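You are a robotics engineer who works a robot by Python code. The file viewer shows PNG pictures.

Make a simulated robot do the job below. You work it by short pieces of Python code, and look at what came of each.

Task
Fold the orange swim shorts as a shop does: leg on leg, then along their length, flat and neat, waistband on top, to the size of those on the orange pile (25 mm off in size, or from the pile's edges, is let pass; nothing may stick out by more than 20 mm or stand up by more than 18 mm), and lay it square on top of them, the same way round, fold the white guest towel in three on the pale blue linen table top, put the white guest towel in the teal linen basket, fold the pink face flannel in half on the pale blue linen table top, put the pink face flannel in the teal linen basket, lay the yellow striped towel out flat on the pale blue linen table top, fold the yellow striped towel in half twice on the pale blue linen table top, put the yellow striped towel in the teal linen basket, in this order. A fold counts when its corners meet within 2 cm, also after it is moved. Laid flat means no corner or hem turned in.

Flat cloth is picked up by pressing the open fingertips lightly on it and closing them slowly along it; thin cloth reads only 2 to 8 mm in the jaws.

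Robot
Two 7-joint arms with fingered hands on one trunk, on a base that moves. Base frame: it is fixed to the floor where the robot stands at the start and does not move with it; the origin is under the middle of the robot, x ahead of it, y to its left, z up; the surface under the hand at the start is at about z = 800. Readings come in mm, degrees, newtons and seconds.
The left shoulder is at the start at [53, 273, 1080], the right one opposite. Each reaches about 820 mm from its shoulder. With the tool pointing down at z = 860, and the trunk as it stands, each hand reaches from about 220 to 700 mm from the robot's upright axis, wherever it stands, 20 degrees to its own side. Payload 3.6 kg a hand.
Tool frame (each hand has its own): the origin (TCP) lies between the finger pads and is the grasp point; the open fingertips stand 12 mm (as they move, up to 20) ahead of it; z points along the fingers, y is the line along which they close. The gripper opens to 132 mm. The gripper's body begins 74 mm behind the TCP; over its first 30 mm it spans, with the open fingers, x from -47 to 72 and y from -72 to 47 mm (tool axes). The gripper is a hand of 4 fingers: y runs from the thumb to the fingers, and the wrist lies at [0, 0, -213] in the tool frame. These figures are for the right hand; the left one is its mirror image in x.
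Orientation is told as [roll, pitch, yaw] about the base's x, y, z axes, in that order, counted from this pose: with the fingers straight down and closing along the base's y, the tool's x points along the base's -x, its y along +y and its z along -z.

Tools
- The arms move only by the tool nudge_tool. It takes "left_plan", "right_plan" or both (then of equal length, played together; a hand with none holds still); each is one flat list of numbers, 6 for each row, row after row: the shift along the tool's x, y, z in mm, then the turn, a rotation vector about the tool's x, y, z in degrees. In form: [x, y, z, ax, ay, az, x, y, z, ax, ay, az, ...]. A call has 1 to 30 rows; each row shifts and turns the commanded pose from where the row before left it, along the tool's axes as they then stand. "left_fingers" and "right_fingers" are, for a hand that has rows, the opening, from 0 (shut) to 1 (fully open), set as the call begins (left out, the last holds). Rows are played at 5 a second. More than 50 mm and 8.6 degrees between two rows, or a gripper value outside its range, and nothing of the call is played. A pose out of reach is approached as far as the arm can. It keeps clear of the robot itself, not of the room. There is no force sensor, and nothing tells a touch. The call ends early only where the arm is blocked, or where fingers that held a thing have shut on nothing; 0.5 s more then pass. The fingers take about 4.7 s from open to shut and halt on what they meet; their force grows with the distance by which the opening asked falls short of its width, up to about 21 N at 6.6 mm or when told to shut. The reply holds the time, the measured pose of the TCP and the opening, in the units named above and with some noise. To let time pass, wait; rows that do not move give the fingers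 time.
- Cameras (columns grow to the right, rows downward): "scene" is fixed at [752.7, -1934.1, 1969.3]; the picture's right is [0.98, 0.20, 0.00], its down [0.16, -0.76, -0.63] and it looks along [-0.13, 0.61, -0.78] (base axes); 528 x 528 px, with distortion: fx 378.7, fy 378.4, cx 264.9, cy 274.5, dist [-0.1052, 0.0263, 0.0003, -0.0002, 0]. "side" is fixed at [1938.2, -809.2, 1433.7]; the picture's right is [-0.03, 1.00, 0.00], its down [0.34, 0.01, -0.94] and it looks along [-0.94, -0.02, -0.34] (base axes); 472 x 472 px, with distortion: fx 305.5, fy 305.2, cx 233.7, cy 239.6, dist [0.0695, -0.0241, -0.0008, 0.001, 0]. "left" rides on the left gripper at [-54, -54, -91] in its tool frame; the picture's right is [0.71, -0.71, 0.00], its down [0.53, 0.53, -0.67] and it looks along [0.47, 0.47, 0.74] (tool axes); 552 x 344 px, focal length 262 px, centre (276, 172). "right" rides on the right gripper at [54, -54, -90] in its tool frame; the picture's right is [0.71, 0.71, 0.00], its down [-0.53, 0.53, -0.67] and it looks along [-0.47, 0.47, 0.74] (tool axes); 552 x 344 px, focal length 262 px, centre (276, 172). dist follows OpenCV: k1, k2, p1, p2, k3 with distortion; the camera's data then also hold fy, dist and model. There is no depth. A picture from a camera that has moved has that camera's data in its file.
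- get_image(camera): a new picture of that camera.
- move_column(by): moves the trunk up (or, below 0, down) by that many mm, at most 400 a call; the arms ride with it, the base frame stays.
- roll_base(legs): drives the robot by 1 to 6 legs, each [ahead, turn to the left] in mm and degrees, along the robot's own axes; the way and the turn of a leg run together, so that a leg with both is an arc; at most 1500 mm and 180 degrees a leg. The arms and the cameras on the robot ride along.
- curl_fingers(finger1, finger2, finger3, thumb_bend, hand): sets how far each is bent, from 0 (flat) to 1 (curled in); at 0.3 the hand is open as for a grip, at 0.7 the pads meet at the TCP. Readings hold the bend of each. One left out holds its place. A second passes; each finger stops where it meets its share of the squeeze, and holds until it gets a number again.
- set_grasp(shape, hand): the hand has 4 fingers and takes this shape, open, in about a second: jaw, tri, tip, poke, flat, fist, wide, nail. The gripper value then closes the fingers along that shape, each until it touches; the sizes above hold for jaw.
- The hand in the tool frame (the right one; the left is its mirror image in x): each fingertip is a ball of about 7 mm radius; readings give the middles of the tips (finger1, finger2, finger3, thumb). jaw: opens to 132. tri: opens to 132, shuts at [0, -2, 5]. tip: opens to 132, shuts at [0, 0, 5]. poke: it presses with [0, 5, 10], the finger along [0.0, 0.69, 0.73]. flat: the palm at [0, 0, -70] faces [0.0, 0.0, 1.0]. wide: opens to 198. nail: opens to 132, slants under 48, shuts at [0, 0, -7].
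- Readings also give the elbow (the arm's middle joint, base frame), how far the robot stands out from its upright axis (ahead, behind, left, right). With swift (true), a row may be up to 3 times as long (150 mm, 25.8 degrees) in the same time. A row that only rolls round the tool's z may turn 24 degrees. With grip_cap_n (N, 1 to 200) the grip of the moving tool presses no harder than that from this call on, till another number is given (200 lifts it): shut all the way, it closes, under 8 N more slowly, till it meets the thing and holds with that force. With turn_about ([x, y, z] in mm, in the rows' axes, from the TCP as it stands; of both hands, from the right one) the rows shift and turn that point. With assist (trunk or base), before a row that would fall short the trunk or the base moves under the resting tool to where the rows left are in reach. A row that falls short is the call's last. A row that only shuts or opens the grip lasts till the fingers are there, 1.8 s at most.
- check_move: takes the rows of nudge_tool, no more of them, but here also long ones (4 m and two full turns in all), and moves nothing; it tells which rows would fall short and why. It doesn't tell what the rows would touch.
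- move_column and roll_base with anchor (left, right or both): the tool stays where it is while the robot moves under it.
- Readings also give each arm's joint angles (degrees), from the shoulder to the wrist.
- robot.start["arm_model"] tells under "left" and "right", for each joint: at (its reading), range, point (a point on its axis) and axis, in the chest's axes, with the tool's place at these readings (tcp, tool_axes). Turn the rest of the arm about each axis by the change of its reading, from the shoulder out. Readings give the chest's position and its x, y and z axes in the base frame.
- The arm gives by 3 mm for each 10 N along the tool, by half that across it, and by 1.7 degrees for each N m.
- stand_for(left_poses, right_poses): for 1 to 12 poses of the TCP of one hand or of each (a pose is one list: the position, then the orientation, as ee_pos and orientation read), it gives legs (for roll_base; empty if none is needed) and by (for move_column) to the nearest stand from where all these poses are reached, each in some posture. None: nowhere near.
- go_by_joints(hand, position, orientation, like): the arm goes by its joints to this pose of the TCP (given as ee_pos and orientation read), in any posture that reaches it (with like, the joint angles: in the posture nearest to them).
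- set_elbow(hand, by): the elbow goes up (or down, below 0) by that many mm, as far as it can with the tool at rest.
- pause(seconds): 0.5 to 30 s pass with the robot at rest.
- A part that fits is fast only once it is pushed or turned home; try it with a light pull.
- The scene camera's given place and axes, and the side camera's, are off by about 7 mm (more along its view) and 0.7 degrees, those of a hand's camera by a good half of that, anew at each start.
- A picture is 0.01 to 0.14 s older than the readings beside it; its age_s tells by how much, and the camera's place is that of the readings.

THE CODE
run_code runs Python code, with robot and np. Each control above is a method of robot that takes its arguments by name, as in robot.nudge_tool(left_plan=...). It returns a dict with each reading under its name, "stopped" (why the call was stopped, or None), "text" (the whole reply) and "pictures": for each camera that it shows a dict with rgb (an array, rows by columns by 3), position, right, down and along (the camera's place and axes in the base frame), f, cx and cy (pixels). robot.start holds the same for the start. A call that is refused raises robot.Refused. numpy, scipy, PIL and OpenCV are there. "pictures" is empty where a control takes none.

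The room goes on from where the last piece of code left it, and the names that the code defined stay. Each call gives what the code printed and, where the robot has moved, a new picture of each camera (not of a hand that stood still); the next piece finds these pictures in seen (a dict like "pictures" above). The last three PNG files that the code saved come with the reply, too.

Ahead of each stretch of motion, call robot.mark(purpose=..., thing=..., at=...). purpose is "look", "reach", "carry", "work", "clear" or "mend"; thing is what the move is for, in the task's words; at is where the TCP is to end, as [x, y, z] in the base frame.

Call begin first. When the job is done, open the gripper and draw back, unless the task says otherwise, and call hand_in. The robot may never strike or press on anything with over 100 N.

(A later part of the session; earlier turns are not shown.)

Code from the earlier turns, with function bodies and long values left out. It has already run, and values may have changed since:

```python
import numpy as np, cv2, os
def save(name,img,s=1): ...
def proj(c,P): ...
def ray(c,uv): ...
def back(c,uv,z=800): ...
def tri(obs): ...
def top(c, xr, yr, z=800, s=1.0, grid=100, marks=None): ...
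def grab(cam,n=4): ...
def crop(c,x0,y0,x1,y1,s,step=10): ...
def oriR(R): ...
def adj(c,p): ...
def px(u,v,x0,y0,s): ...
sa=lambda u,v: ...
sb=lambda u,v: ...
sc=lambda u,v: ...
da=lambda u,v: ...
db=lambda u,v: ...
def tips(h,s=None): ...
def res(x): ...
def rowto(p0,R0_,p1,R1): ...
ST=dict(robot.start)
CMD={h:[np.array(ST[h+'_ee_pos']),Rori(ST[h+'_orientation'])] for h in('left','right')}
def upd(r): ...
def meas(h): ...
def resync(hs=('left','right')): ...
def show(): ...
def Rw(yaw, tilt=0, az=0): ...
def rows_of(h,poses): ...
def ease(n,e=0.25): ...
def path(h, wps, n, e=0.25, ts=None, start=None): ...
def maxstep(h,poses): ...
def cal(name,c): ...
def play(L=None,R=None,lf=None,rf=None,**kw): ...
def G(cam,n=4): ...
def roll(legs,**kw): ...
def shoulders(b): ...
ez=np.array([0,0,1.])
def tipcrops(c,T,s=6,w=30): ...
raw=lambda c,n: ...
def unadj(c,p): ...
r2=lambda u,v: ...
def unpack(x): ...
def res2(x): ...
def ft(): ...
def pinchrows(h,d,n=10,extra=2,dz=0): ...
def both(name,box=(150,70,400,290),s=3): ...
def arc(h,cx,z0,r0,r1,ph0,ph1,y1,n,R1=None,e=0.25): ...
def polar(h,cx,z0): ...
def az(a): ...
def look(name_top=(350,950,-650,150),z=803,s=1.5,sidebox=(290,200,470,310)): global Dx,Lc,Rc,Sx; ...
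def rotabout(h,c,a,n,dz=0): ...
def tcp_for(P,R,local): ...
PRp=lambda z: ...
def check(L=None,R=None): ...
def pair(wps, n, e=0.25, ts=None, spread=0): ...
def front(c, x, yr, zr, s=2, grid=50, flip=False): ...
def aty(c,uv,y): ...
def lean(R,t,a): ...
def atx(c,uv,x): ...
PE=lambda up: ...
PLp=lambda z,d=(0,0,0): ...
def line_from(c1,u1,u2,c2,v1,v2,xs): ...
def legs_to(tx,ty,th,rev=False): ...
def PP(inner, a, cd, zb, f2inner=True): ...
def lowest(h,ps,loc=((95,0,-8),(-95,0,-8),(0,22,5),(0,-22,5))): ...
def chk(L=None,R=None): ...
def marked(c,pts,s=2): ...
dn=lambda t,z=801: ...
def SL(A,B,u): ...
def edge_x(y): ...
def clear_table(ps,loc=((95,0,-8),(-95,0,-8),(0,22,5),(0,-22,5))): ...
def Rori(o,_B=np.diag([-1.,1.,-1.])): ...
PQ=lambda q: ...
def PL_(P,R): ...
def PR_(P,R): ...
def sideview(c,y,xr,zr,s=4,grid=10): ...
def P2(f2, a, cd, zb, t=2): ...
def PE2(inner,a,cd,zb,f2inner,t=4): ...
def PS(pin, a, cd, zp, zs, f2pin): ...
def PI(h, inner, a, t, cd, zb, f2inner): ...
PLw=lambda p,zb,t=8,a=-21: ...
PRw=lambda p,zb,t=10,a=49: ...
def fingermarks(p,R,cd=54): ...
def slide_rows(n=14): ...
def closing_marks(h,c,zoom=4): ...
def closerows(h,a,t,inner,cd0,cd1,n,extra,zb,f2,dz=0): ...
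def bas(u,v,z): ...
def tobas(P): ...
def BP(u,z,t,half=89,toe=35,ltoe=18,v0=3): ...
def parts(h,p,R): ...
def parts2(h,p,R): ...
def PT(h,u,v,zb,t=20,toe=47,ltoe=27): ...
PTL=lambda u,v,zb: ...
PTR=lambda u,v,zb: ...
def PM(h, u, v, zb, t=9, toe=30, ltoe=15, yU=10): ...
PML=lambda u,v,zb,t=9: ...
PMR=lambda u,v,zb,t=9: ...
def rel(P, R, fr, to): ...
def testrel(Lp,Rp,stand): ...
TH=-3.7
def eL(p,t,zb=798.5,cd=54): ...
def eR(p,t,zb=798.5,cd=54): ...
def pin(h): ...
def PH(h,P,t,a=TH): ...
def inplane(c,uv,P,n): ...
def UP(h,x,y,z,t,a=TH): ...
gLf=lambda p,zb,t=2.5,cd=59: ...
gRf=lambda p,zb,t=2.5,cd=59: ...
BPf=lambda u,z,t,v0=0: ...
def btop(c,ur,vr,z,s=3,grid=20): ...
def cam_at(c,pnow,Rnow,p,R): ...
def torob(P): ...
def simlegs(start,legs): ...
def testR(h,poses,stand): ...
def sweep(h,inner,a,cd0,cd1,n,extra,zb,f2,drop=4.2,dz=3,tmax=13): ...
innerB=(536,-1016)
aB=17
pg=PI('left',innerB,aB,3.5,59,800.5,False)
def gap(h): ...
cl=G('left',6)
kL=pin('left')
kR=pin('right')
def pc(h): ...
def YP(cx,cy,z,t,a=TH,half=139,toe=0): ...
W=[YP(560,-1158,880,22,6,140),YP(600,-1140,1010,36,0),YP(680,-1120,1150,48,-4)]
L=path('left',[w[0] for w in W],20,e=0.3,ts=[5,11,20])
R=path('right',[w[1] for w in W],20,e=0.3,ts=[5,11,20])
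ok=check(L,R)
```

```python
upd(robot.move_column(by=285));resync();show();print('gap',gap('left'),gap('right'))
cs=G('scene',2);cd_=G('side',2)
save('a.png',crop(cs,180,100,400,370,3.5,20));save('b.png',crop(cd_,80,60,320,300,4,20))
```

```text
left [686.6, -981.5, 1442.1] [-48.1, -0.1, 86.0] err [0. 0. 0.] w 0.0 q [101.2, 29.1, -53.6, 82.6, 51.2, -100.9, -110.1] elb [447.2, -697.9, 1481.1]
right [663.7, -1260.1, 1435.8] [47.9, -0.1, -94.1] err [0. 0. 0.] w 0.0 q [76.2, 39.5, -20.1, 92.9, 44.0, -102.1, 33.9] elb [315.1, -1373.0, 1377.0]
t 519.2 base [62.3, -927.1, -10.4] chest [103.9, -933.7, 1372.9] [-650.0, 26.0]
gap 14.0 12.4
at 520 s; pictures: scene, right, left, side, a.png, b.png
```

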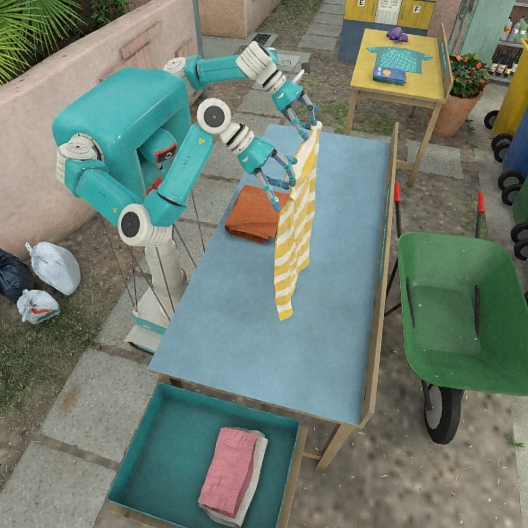

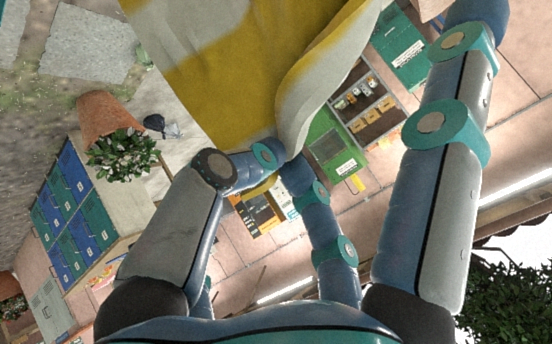

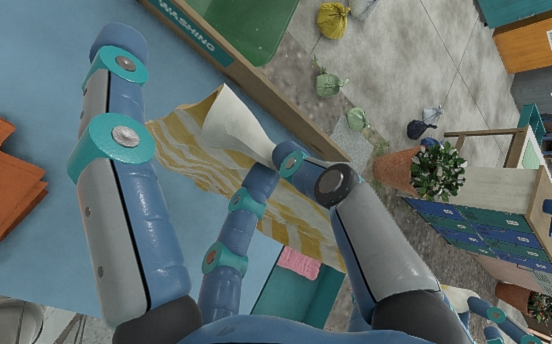

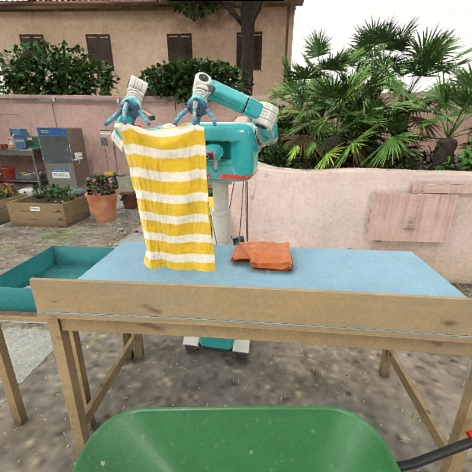

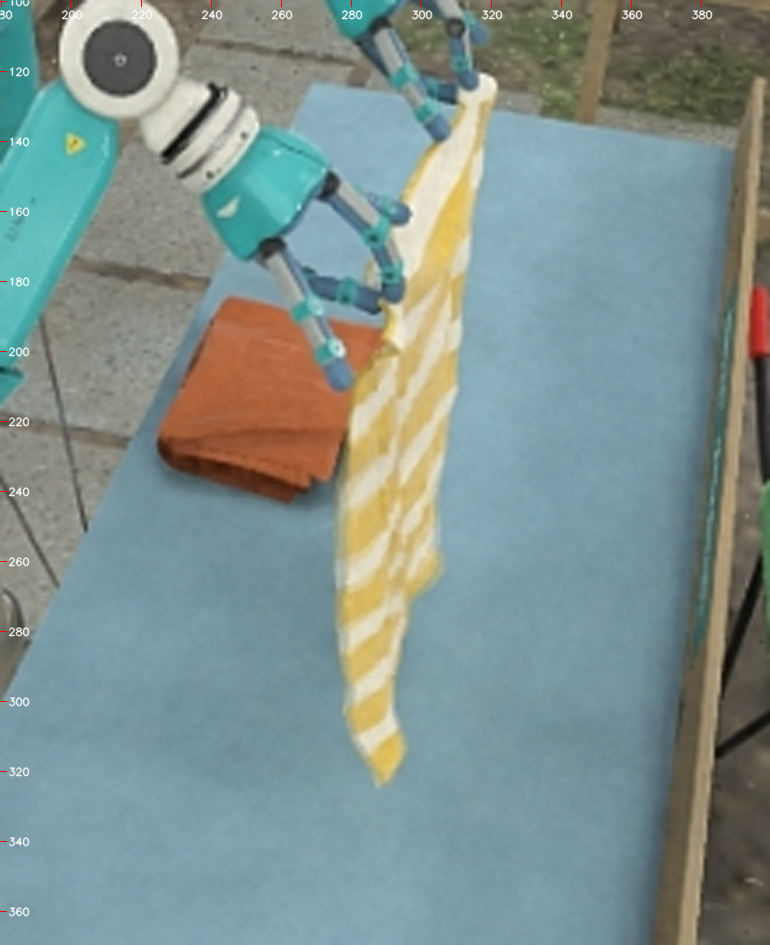

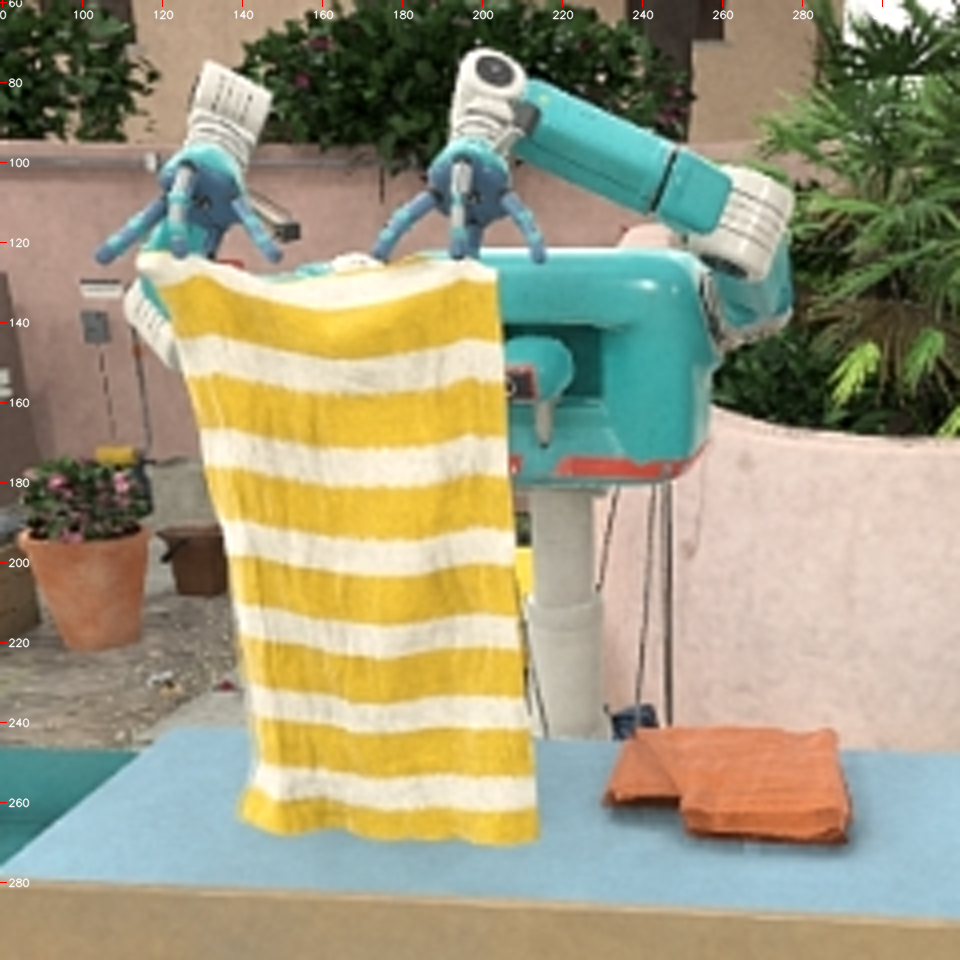

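```python
cs=G('scene',6);cd_=G('side',6);cr=G('right',4);cl=G('left',4)
save('a.png',np.hstack([crop(cs,260,230,330,335,8,10),crop(cd_,130,190,230,295,8,10)]))
save('b.png',np.hstack([crop(cr,190,90,350,230,4,20),crop(cl,190,70,350,210,4,20)]))
print(ST['right_fingertips'],ST['left_fingertips'])
```

```text
[[85.0, 0.3, -0.4], [0.3, 9.5, 6.9], [-83.4, 0.1, 0.6], [-0.7, -2.7, 4.9]] [[-75.2, 0.0, 4.5], [-0.7, 10.2, 7.4], [74.3, 0.2, 4.5], [-0.6, -3.8, 7.1]]
at 523 s; pictures: a.png, b.png
```

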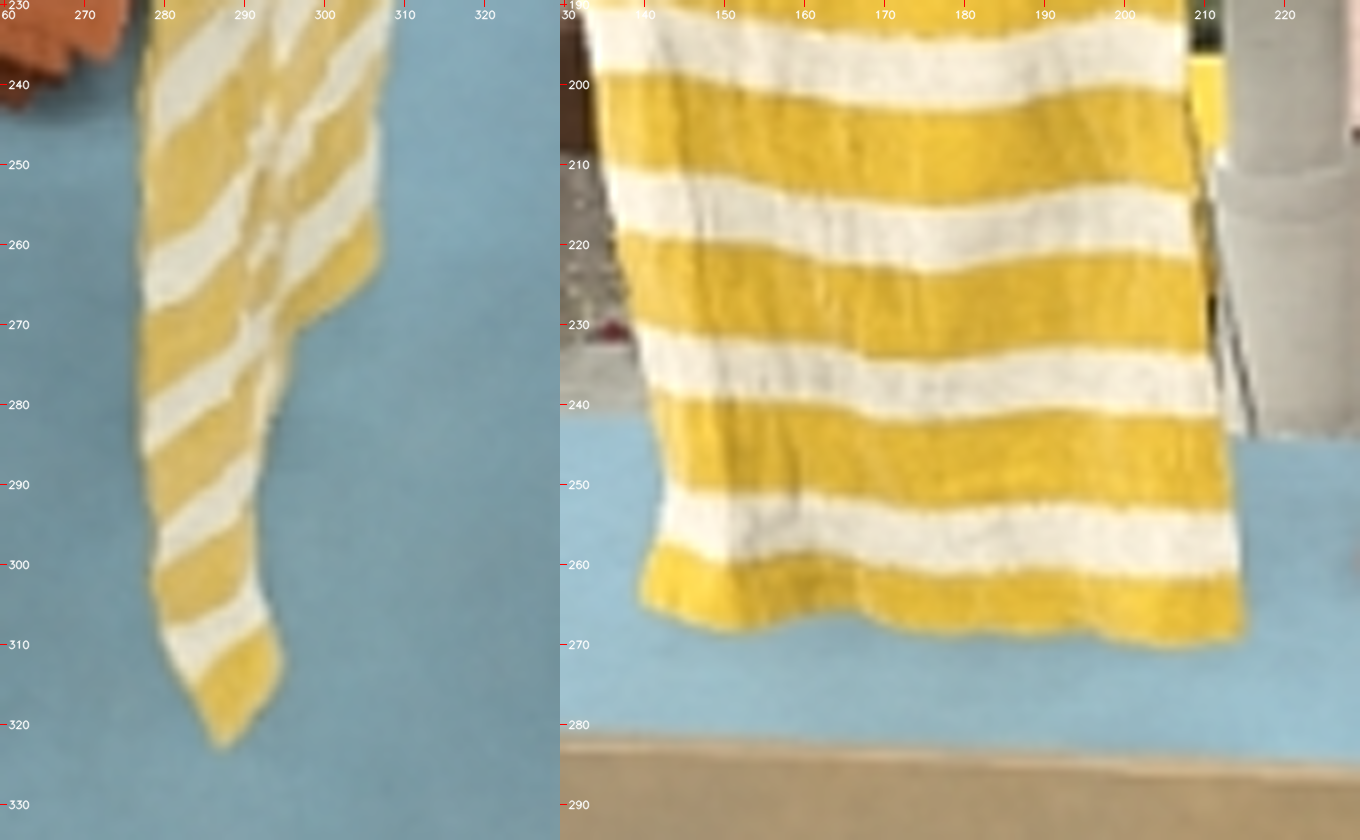

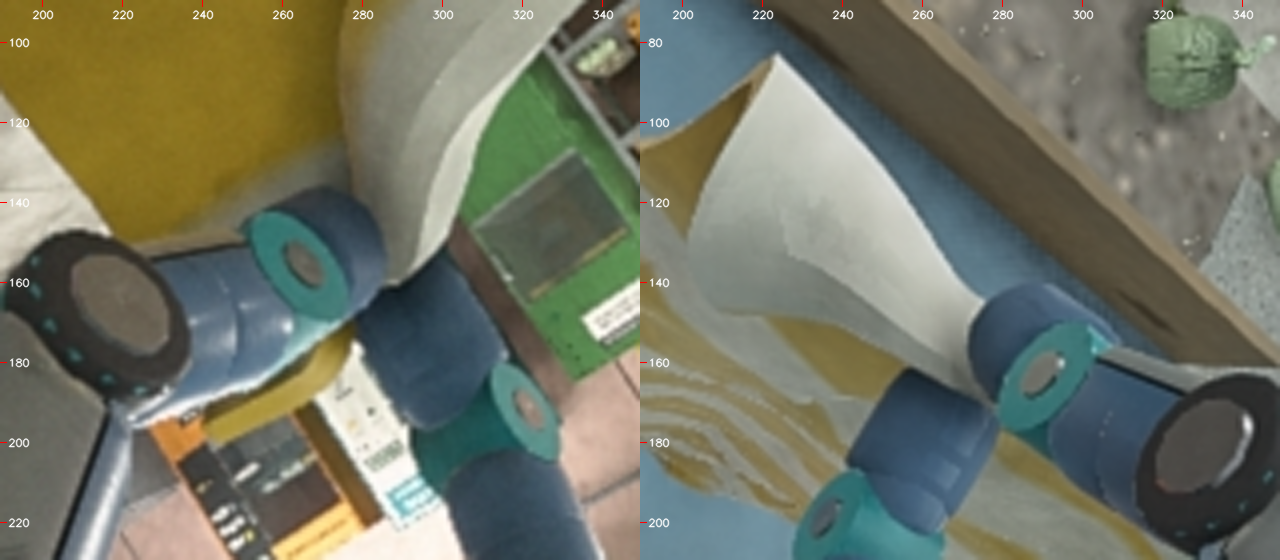

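```python
print(tri([(cs,(287.5,323)),(cd_,(139.5,264.5))]),tri([(cs,(307,262)),(cd_,(215.5,269.5))]))
for v in (140,160,180,200,220,240,260):pass
cur=tuple(ST['robot x, y, heading'])
for stand in ((140,-941,-10),(150,-943,-6),(150,-1000,-8),(150,-1100,-4)):
    for cx,t in ((900,65),(930,70),(930,80)):
        p=YP(cx,-1130,1400,t,-4);print(cx,t,end=' ');testrel([p[0]],[p[1]],stand)
print(ST['chest axes'])
```

```text
(array([  704.45, -1257.5 ,   849.08]), [0.1, 0.1]) (array([ 726.78, -929.92,  825.67]), [17.6, 17.6])
900 65 (140, -941, -10) ['every row is in reach']
930 70 (140, -941, -10) ['every row is in reach']
930 80 (140, -941, -10) ['every row is in reach']
900 65 (150, -943, -6) ['every row is in reach']
930 70 (150, -943, -6) ['left hand would fall short: row 1 (row 1: the arm is stretched; short by 4.0 mm and 1.0 degrees; no clear posture reaches the last pose from here; it does with the base 100.0 mm ahead and 0.0 to the left; with assist the robot loo']
930 80 (150, -943, -6) ['every row is in reach']
900 65 (150, -1000, -8) ['every row is in reach']
930 70 (150, -1000, -8) ['every row is in reach']
930 80 (150, -1000, -8) ['every row is in reach']
900 65 (150, -1100, -4) ['every row is in reach']
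930 70 (150, -1100, -4) ['every row is in reach']
930 80 (150, -1100, -4) ['every row is in reach']
[[0.9837, -0.1766, -0.0324], [0.1767, 0.9843, 0.0001], [0.0318, -0.0058, 0.9995]]
at 523 s; pictures: scene, side
```

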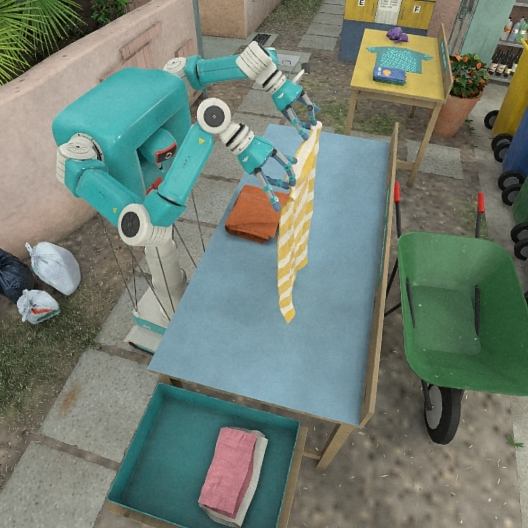

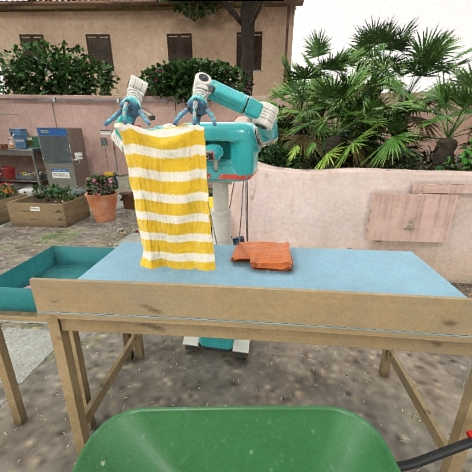

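```python
save('a.png',crop(cs,150,170,230,290,8,10))
for cy in (-1145,-1160):
    for cx,t in ((895,65),(905,72),(915,78)):
        p=YP(cx,cy,1400,t,TH);print(cx,cy,t,end=' ');testrel([p[0]],[p[1]],(123,-938,-10.4))
```

```text
895 -1145 65 (123, -938, -10.4) ['every row is in reach']
905 -1145 72 (123, -938, -10.4) ['every row is in reach']
915 -1145 78 (123, -938, -10.4) ['every row is in reach']
895 -1160 65 (123, -938, -10.4) ['left hand would fall short: row 1 (row 1: the arm is stretched; short by 5.0 mm and 1.0 degrees; no clear posture reaches the last pose from here; it does with the base 100.0 mm ahead and 0.0 to the left; it does with the tool tur']
905 -1160 72 (123, -938, -10.4) ['every row is in reach']
915 -1160 78 (123, -938, -10.4) ['every row is in reach']
at 523 s; pictures: scene, side, a.png
```

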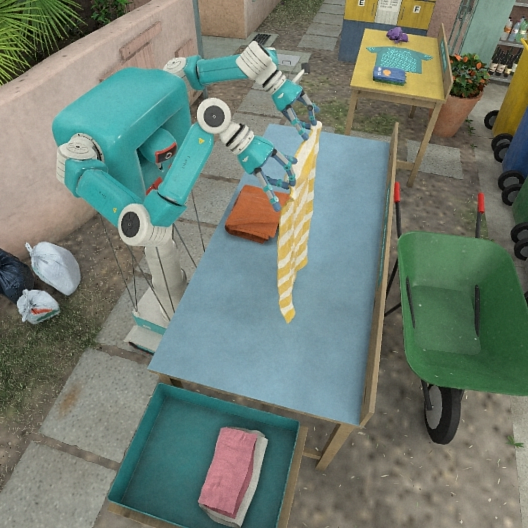

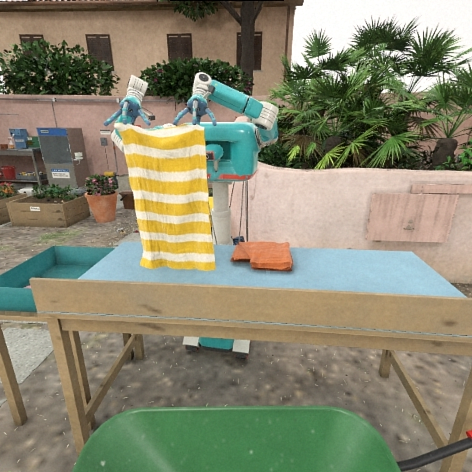

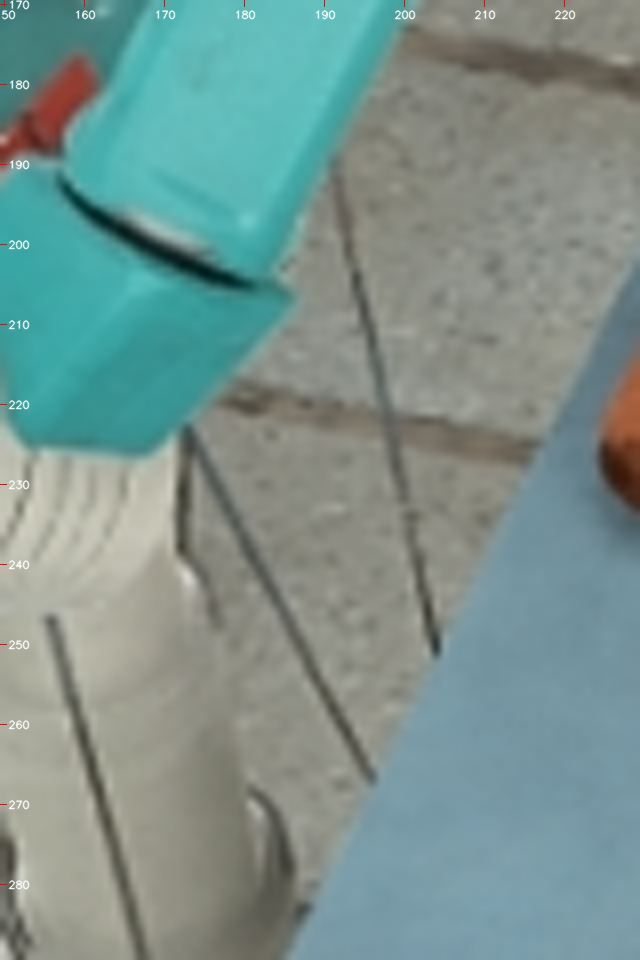

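```python
def plane_of(c,a,b):
    n=np.cross(ray(c,a)[0],ray(c,b)[0]);n/=np.linalg.norm(n);return n,n@np.array(c['position'])
n1,d1=plane_of(cs,(191.5,190),(204,251));n2,d2=plane_of(cd_,(246.3,185),(246.5,243))
P=np.linalg.solve(np.array([n1,n2,[0,0,1]]),[d1,d2,790]);marg=edge_x(P[1])-P[0];print(P,marg)
if marg>80:
    roll([[60,0]]);show();print('gap',gap('left'),gap('right'))
    W=[YP(900,-1152,1422,72,TH,140)]
    L=path('left',[w[0] for w in W],13,e=0.5);R=path('right',[w[1] for w in W],13,e=0.5)
    if check(L,R):
        play(L,R);show();print('gap',gap('left'),gap('right'))
        cs=G('scene',1);cd_=G('side',1)
        save('a.png',crop(cs,200,100,420,370,3.5,20));save('b.png',crop(cd_,60,60,300,300,4,20))
```

```text
[ 217.7  -772.36  790.  ] 101.51874333909058
left [750.2, -995.6, 1440.2] [-47.8, 0.0, 85.9] err [0. 0. 0.] w 0.0 q [101.8, 26.9, -54.4, 77.7, 50.7, -98.8, -111.9] elb [505.0, -722.0, 1480.0]
right [727.3, -1271.8, 1435.2] [47.9, 0.2, -93.9] err [0. 0. 0.] w 0.0 q [75.8, 39.7, -19.9, 90.1, 44.3, -99.8, 32.0] elb [373.8, -1385.2, 1375.9]
t 524.8 base [119.9, -937.2, -10.0] chest [156.9, -936.2, 1372.3] [-647.0, 28.0]
gap 14.0 12.4
left n 13 max step 16.5 2.6
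right n 13 max step 17.1 2.6
every row is in reach
left [898.6, -1010.4, 1430.3] [-72.3, 0.0, 86.0] err [-4.58  1.46  3.08] w 0.0 q [99.2, 17.4, -64.4, 47.9, 26.5, -63.5, -113.2] elb [501.2, -768.1, 1446.0]
right [879.9, -1291.2, 1423.3] [72.2, -0.2, -93.5] err [-5.03  0.17  2.6 ] w 0.0 q [76.1, 30.1, -23.4, 59.9, 27.6, -53.3, 22.9] elb [395.9, -1340.1, 1358.0]
t 529.1 base [119.5, -937.2, -10.0] chest [151.4, -932.1, 1372.5] [-647.0, 28.0]
gap 14.0 14.4
at 529 s; pictures: scene, right, left, side, a.png, b.png
```

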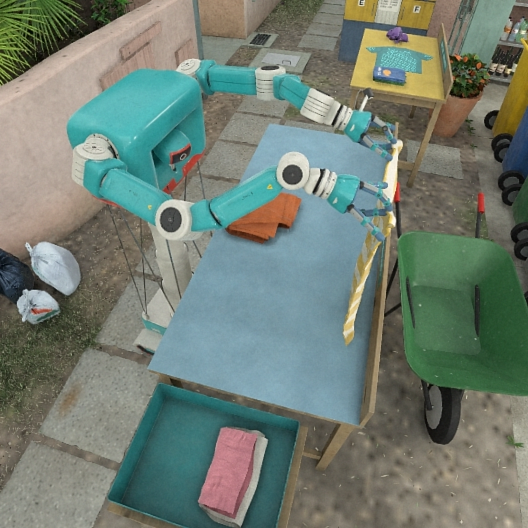

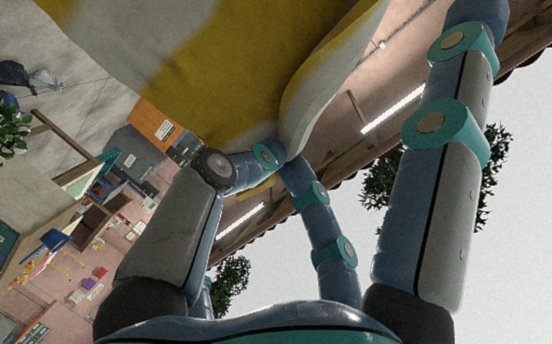

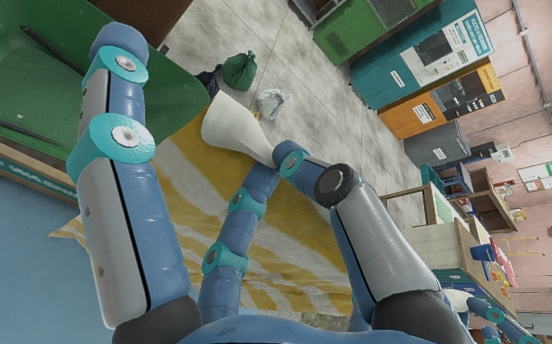

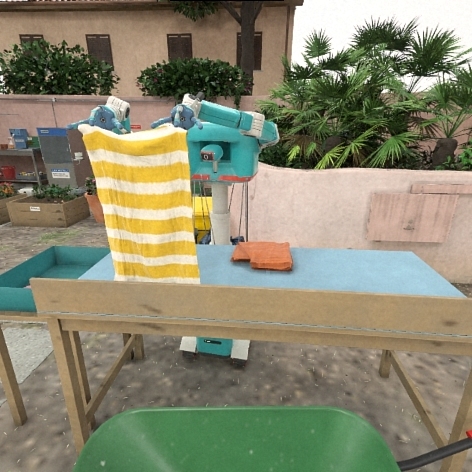

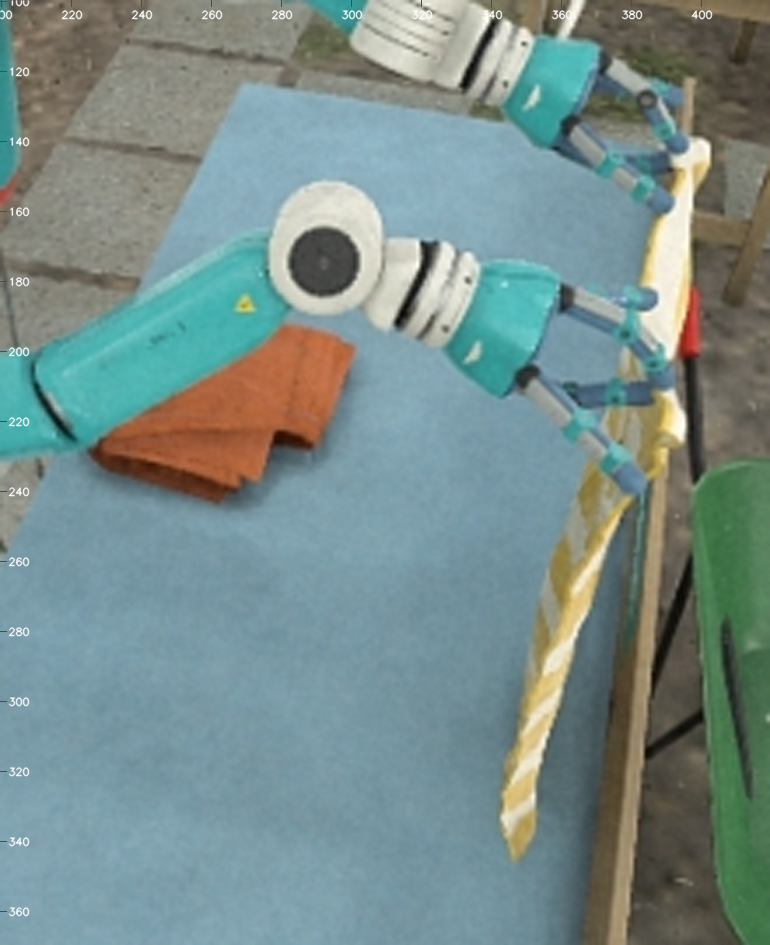

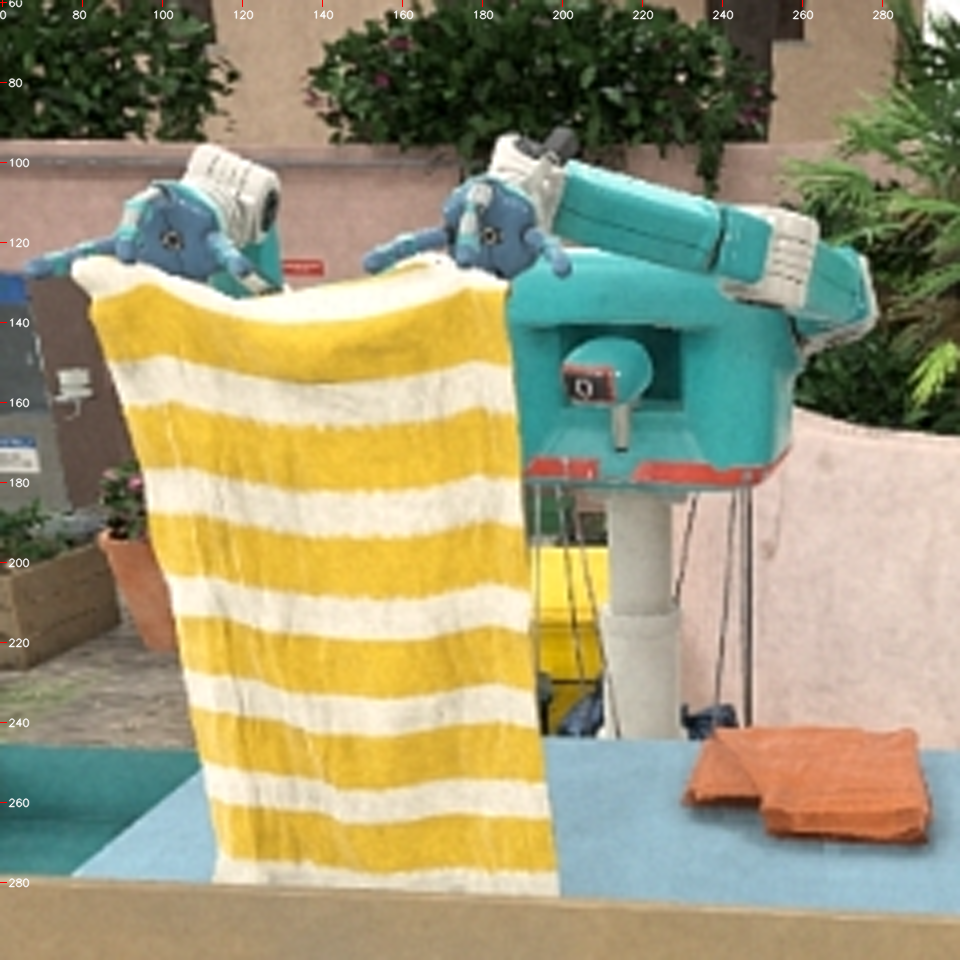

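```python
cs=G('scene',3)
save('a.png',crop(cs,320,280,390,360,10,10))
for z in (820,835,850):print(back(cs,(347,345.5),z).round())
print(pc('left'),pc('right'),meas('left')[0]+meas('left')[1]@kL,meas('right')[0]+meas('right')[1]@kR)
def cy(x):return -1152+(900-x)*np.tan(np.radians(3.7))
W=[YP(890,cy(890),1390,71,TH,140),YP(855,cy(855),1340,68,TH,140),YP(785,cy(785),1262,62,TH,140),YP(700,cy(700),1175,54,TH,140)]
L=path('left',[w[0] for w in W],20,e=0.25);R=path('right',[w[1] for w in W],20,e=0.25)
check(L,R)
```

```text
[  916. -1287.   820.]
[  914. -1295.   835.]
[  912. -1304.   850.]
[  909.03 -1012.29  1422.  ] [  890.97 -1291.71  1422.  ] [  904.48 -1010.86  1425.11] [  885.93 -1291.51  1424.62]
left n 20 max step 18.9 1.2
right n 20 max step 18.9 1.2
every row is in reach
at 532 s; pictures: scene, side, a.png
```

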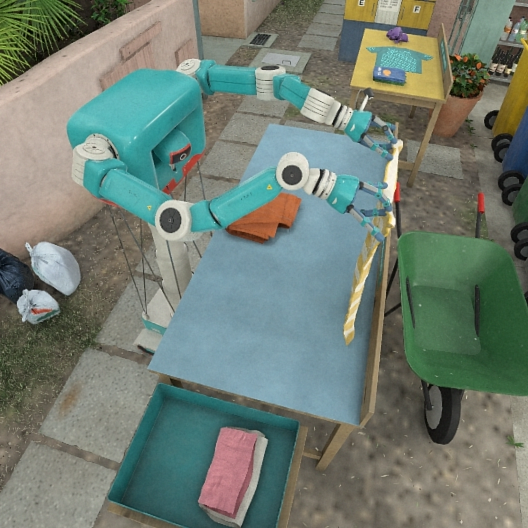

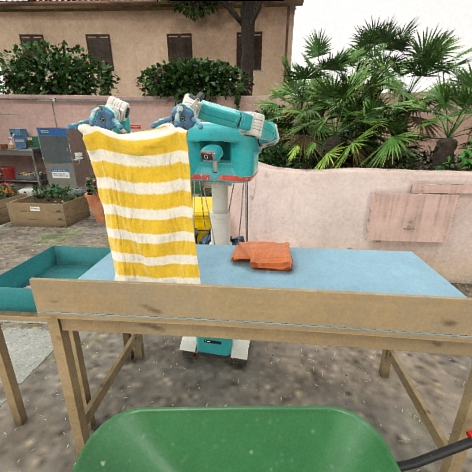

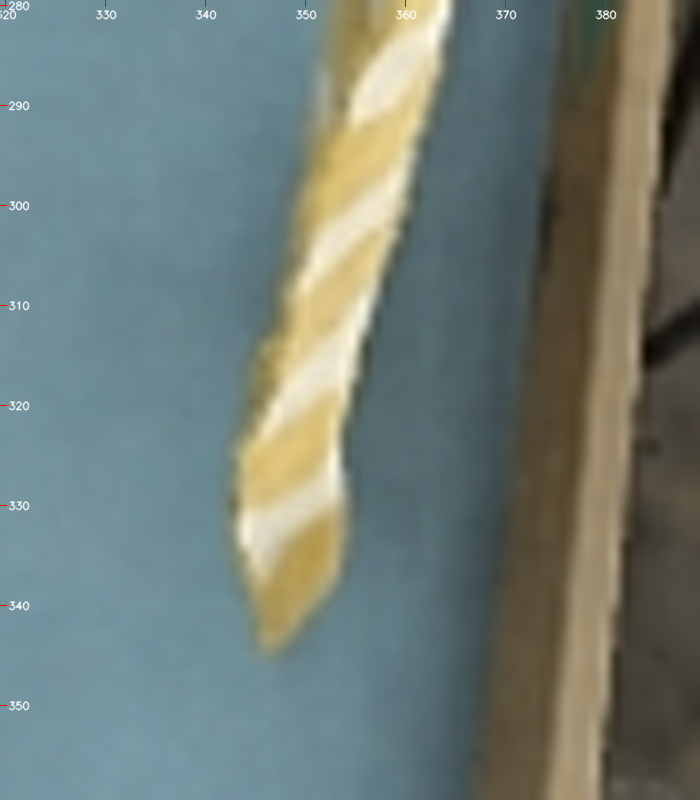

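```python
W=[YP(890,cy(890),1391,71,TH,140),YP(850,cy(850),1344,68,TH,140),YP(780,cy(780),1266,62,TH,140),YP(695,cy(695),1178,54,TH,140)]
L=path('left',[w[0] for w in W],20,e=0.25);R=path('right',[w[1] for w in W],20,e=0.25)
robot.mark(purpose='work',thing='yellow striped towel',at=[310.,-1255.,815.])
play(L,R);show();print('gap',gap('left'),gap('right'))
cs=G('scene',4);cd_=G('side',4);cl=G('left',3)
save('a.png',crop(cs,220,150,400,370,4,20));save('b.png',crop(cd_,80,140,260,300,5,20))
save('c.png',top(cl,(600,1020),(-1400,-900),803,1.6,50))
```

```text
left [697.3, -996.7, 1186.9] [-54.4, 0.4, 86.2] err [-2.77  2.03  2.12] w 0.0 q [75.3, 22.8, -71.9, 98.8, 22.1, -94.9, -87.8] elb [511.9, -700.0, 1319.0]
right [676.1, -1278.0, 1180.5] [54.3, -0.2, -93.8] err [-3.72  0.1   1.86] w 0.0 q [34.5, 39.4, -25.0, 112.5, 21.7, -74.4, 39.1] elb [256.0, -1418.0, 1190.2]
t 537.0 base [119.5, -937.2, -10.0] chest [150.5, -931.5, 1372.4] [-647.0, 28.0]
gap 14.0 12.9
at 537 s; pictures: scene, right, left, side, a.png, b.png, c.png
```

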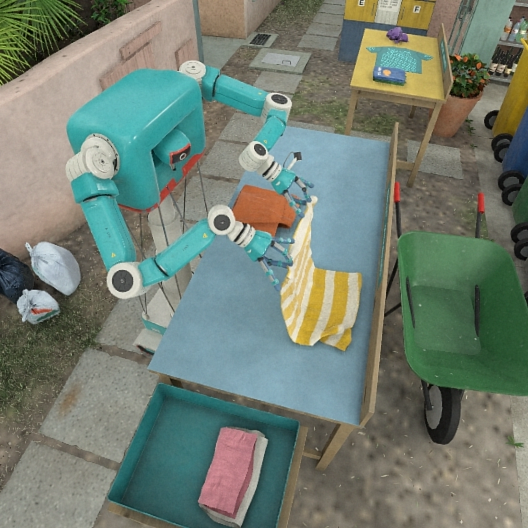

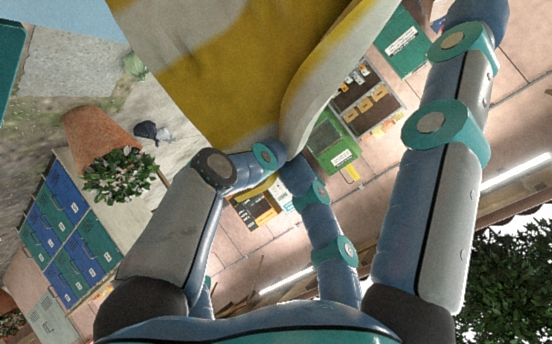

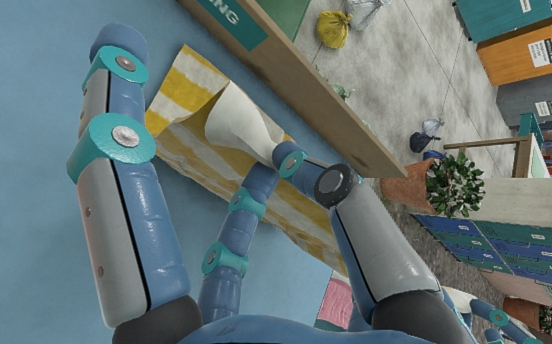

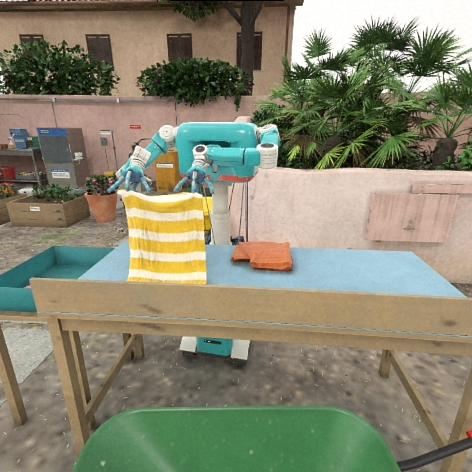

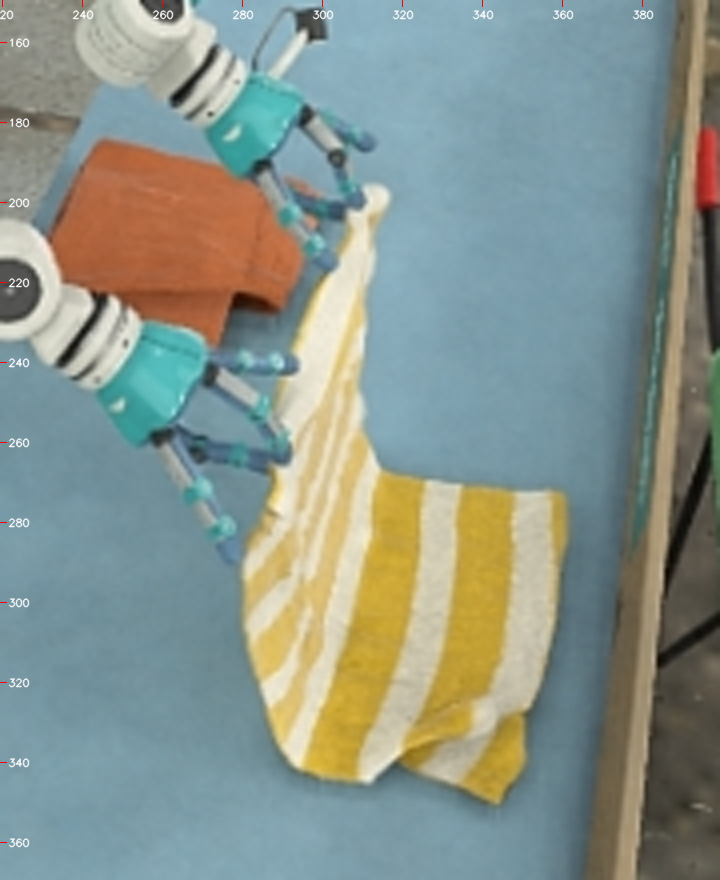

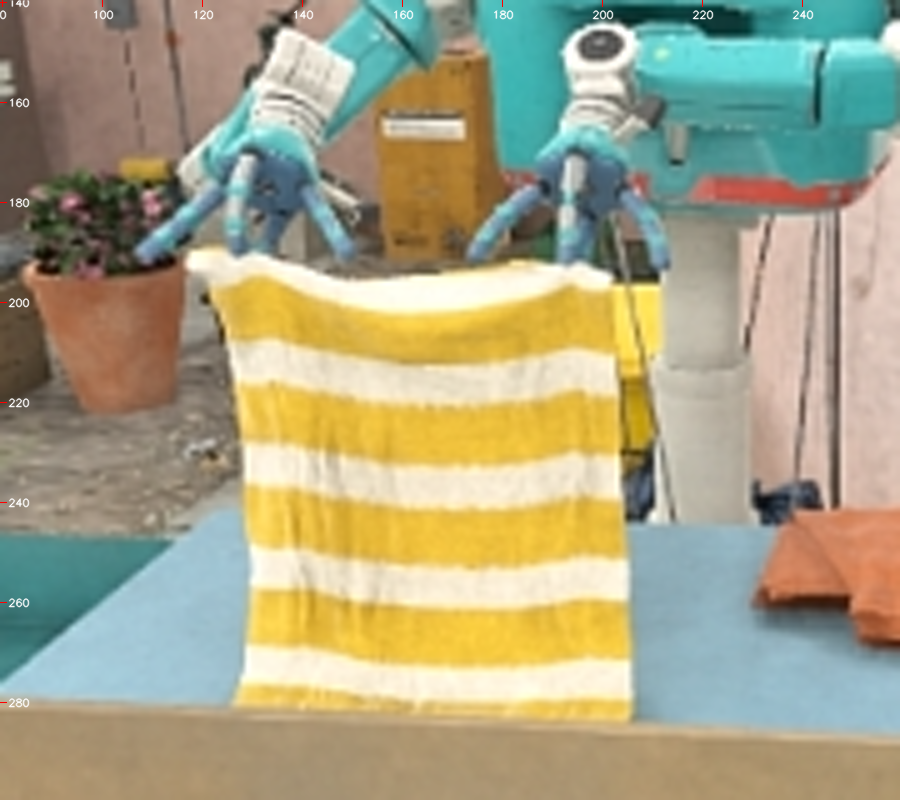

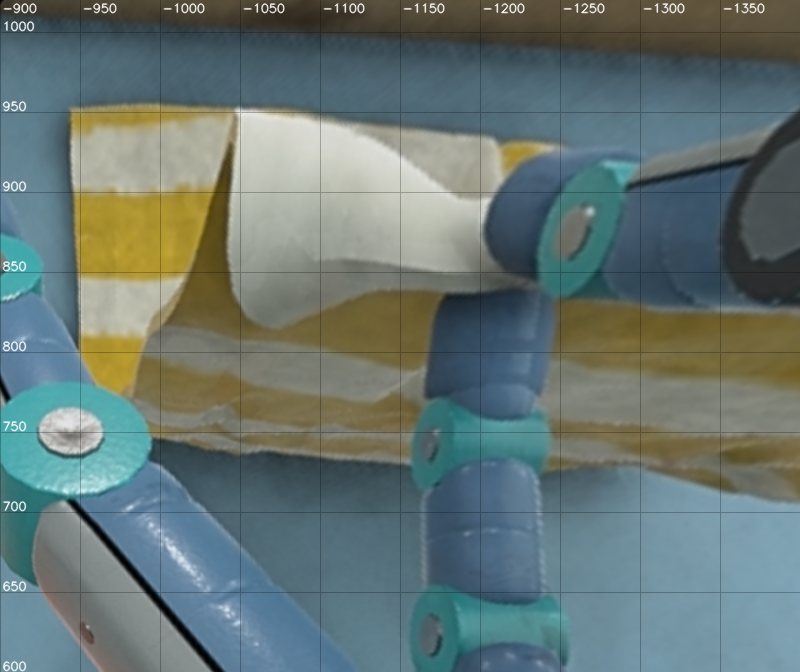

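```python
print([back(cs,uv,803).round() for uv in ((313,344),(296,341),(344,350),(361,272),(316,267))])
W=[YP(790,cy(790),1275,63,TH,141),YP(880,cy(880),1360,75,TH,142),YP(920,cy(920),1408,80,TH,142)]
L=path('left',[w[0] for w in W],19,e=0.4);R=path('right',[w[1] for w in W],19,e=0.4)
if check(L,R):
    robot.mark(purpose='mend',thing='yellow striped towel',at=[float(v) for v in W[-1][1][0]])
    play(L,R);show();print('gap',gap('left'),gap('right'))
    cs=G('scene',2);cd_=G('side',2);cl=G('left',2)
    save('a.png',crop(cs,310,200,410,370,6,10));save('b.png',crop(cd_,60,100,240,300,5,20))
    save('c.png',cl['rgb'],2)
```

```text
[array([  802., -1295.,   803.]), array([  743., -1295.,   803.]), array([  910., -1297.,   803.]), array([ 951., -939.,  803.]), array([ 772., -950.,  803.])]
left n 19 max step 21.7 2.1
right n 19 max step 21.8 2.1
every row is in reach
left [918.0, -1007.8, 1415.4] [-80.2, 0.1, 86.9] err [-4.64  3.32  3.05] w 0.0 q [96.4, 16.0, -68.0, 45.6, 15.6, -58.1, -104.3] elb [503.1, -770.9, 1426.0]
right [899.6, -1293.4, 1408.5] [79.8, -0.1, -94.0] err [-5.44  1.27  2.62] w 0.0 q [73.4, 27.6, -23.4, 56.4, 20.1, -41.3, 26.6] elb [396.9, -1332.0, 1339.1]
t 542.4 base [119.5, -937.2, -10.0] chest [151.3, -931.7, 1372.2] [-647.0, 28.0]
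gap 14.0 13.6
at 543 s; pictures: scene, right, left, side, a.png, b.png, c.png
```

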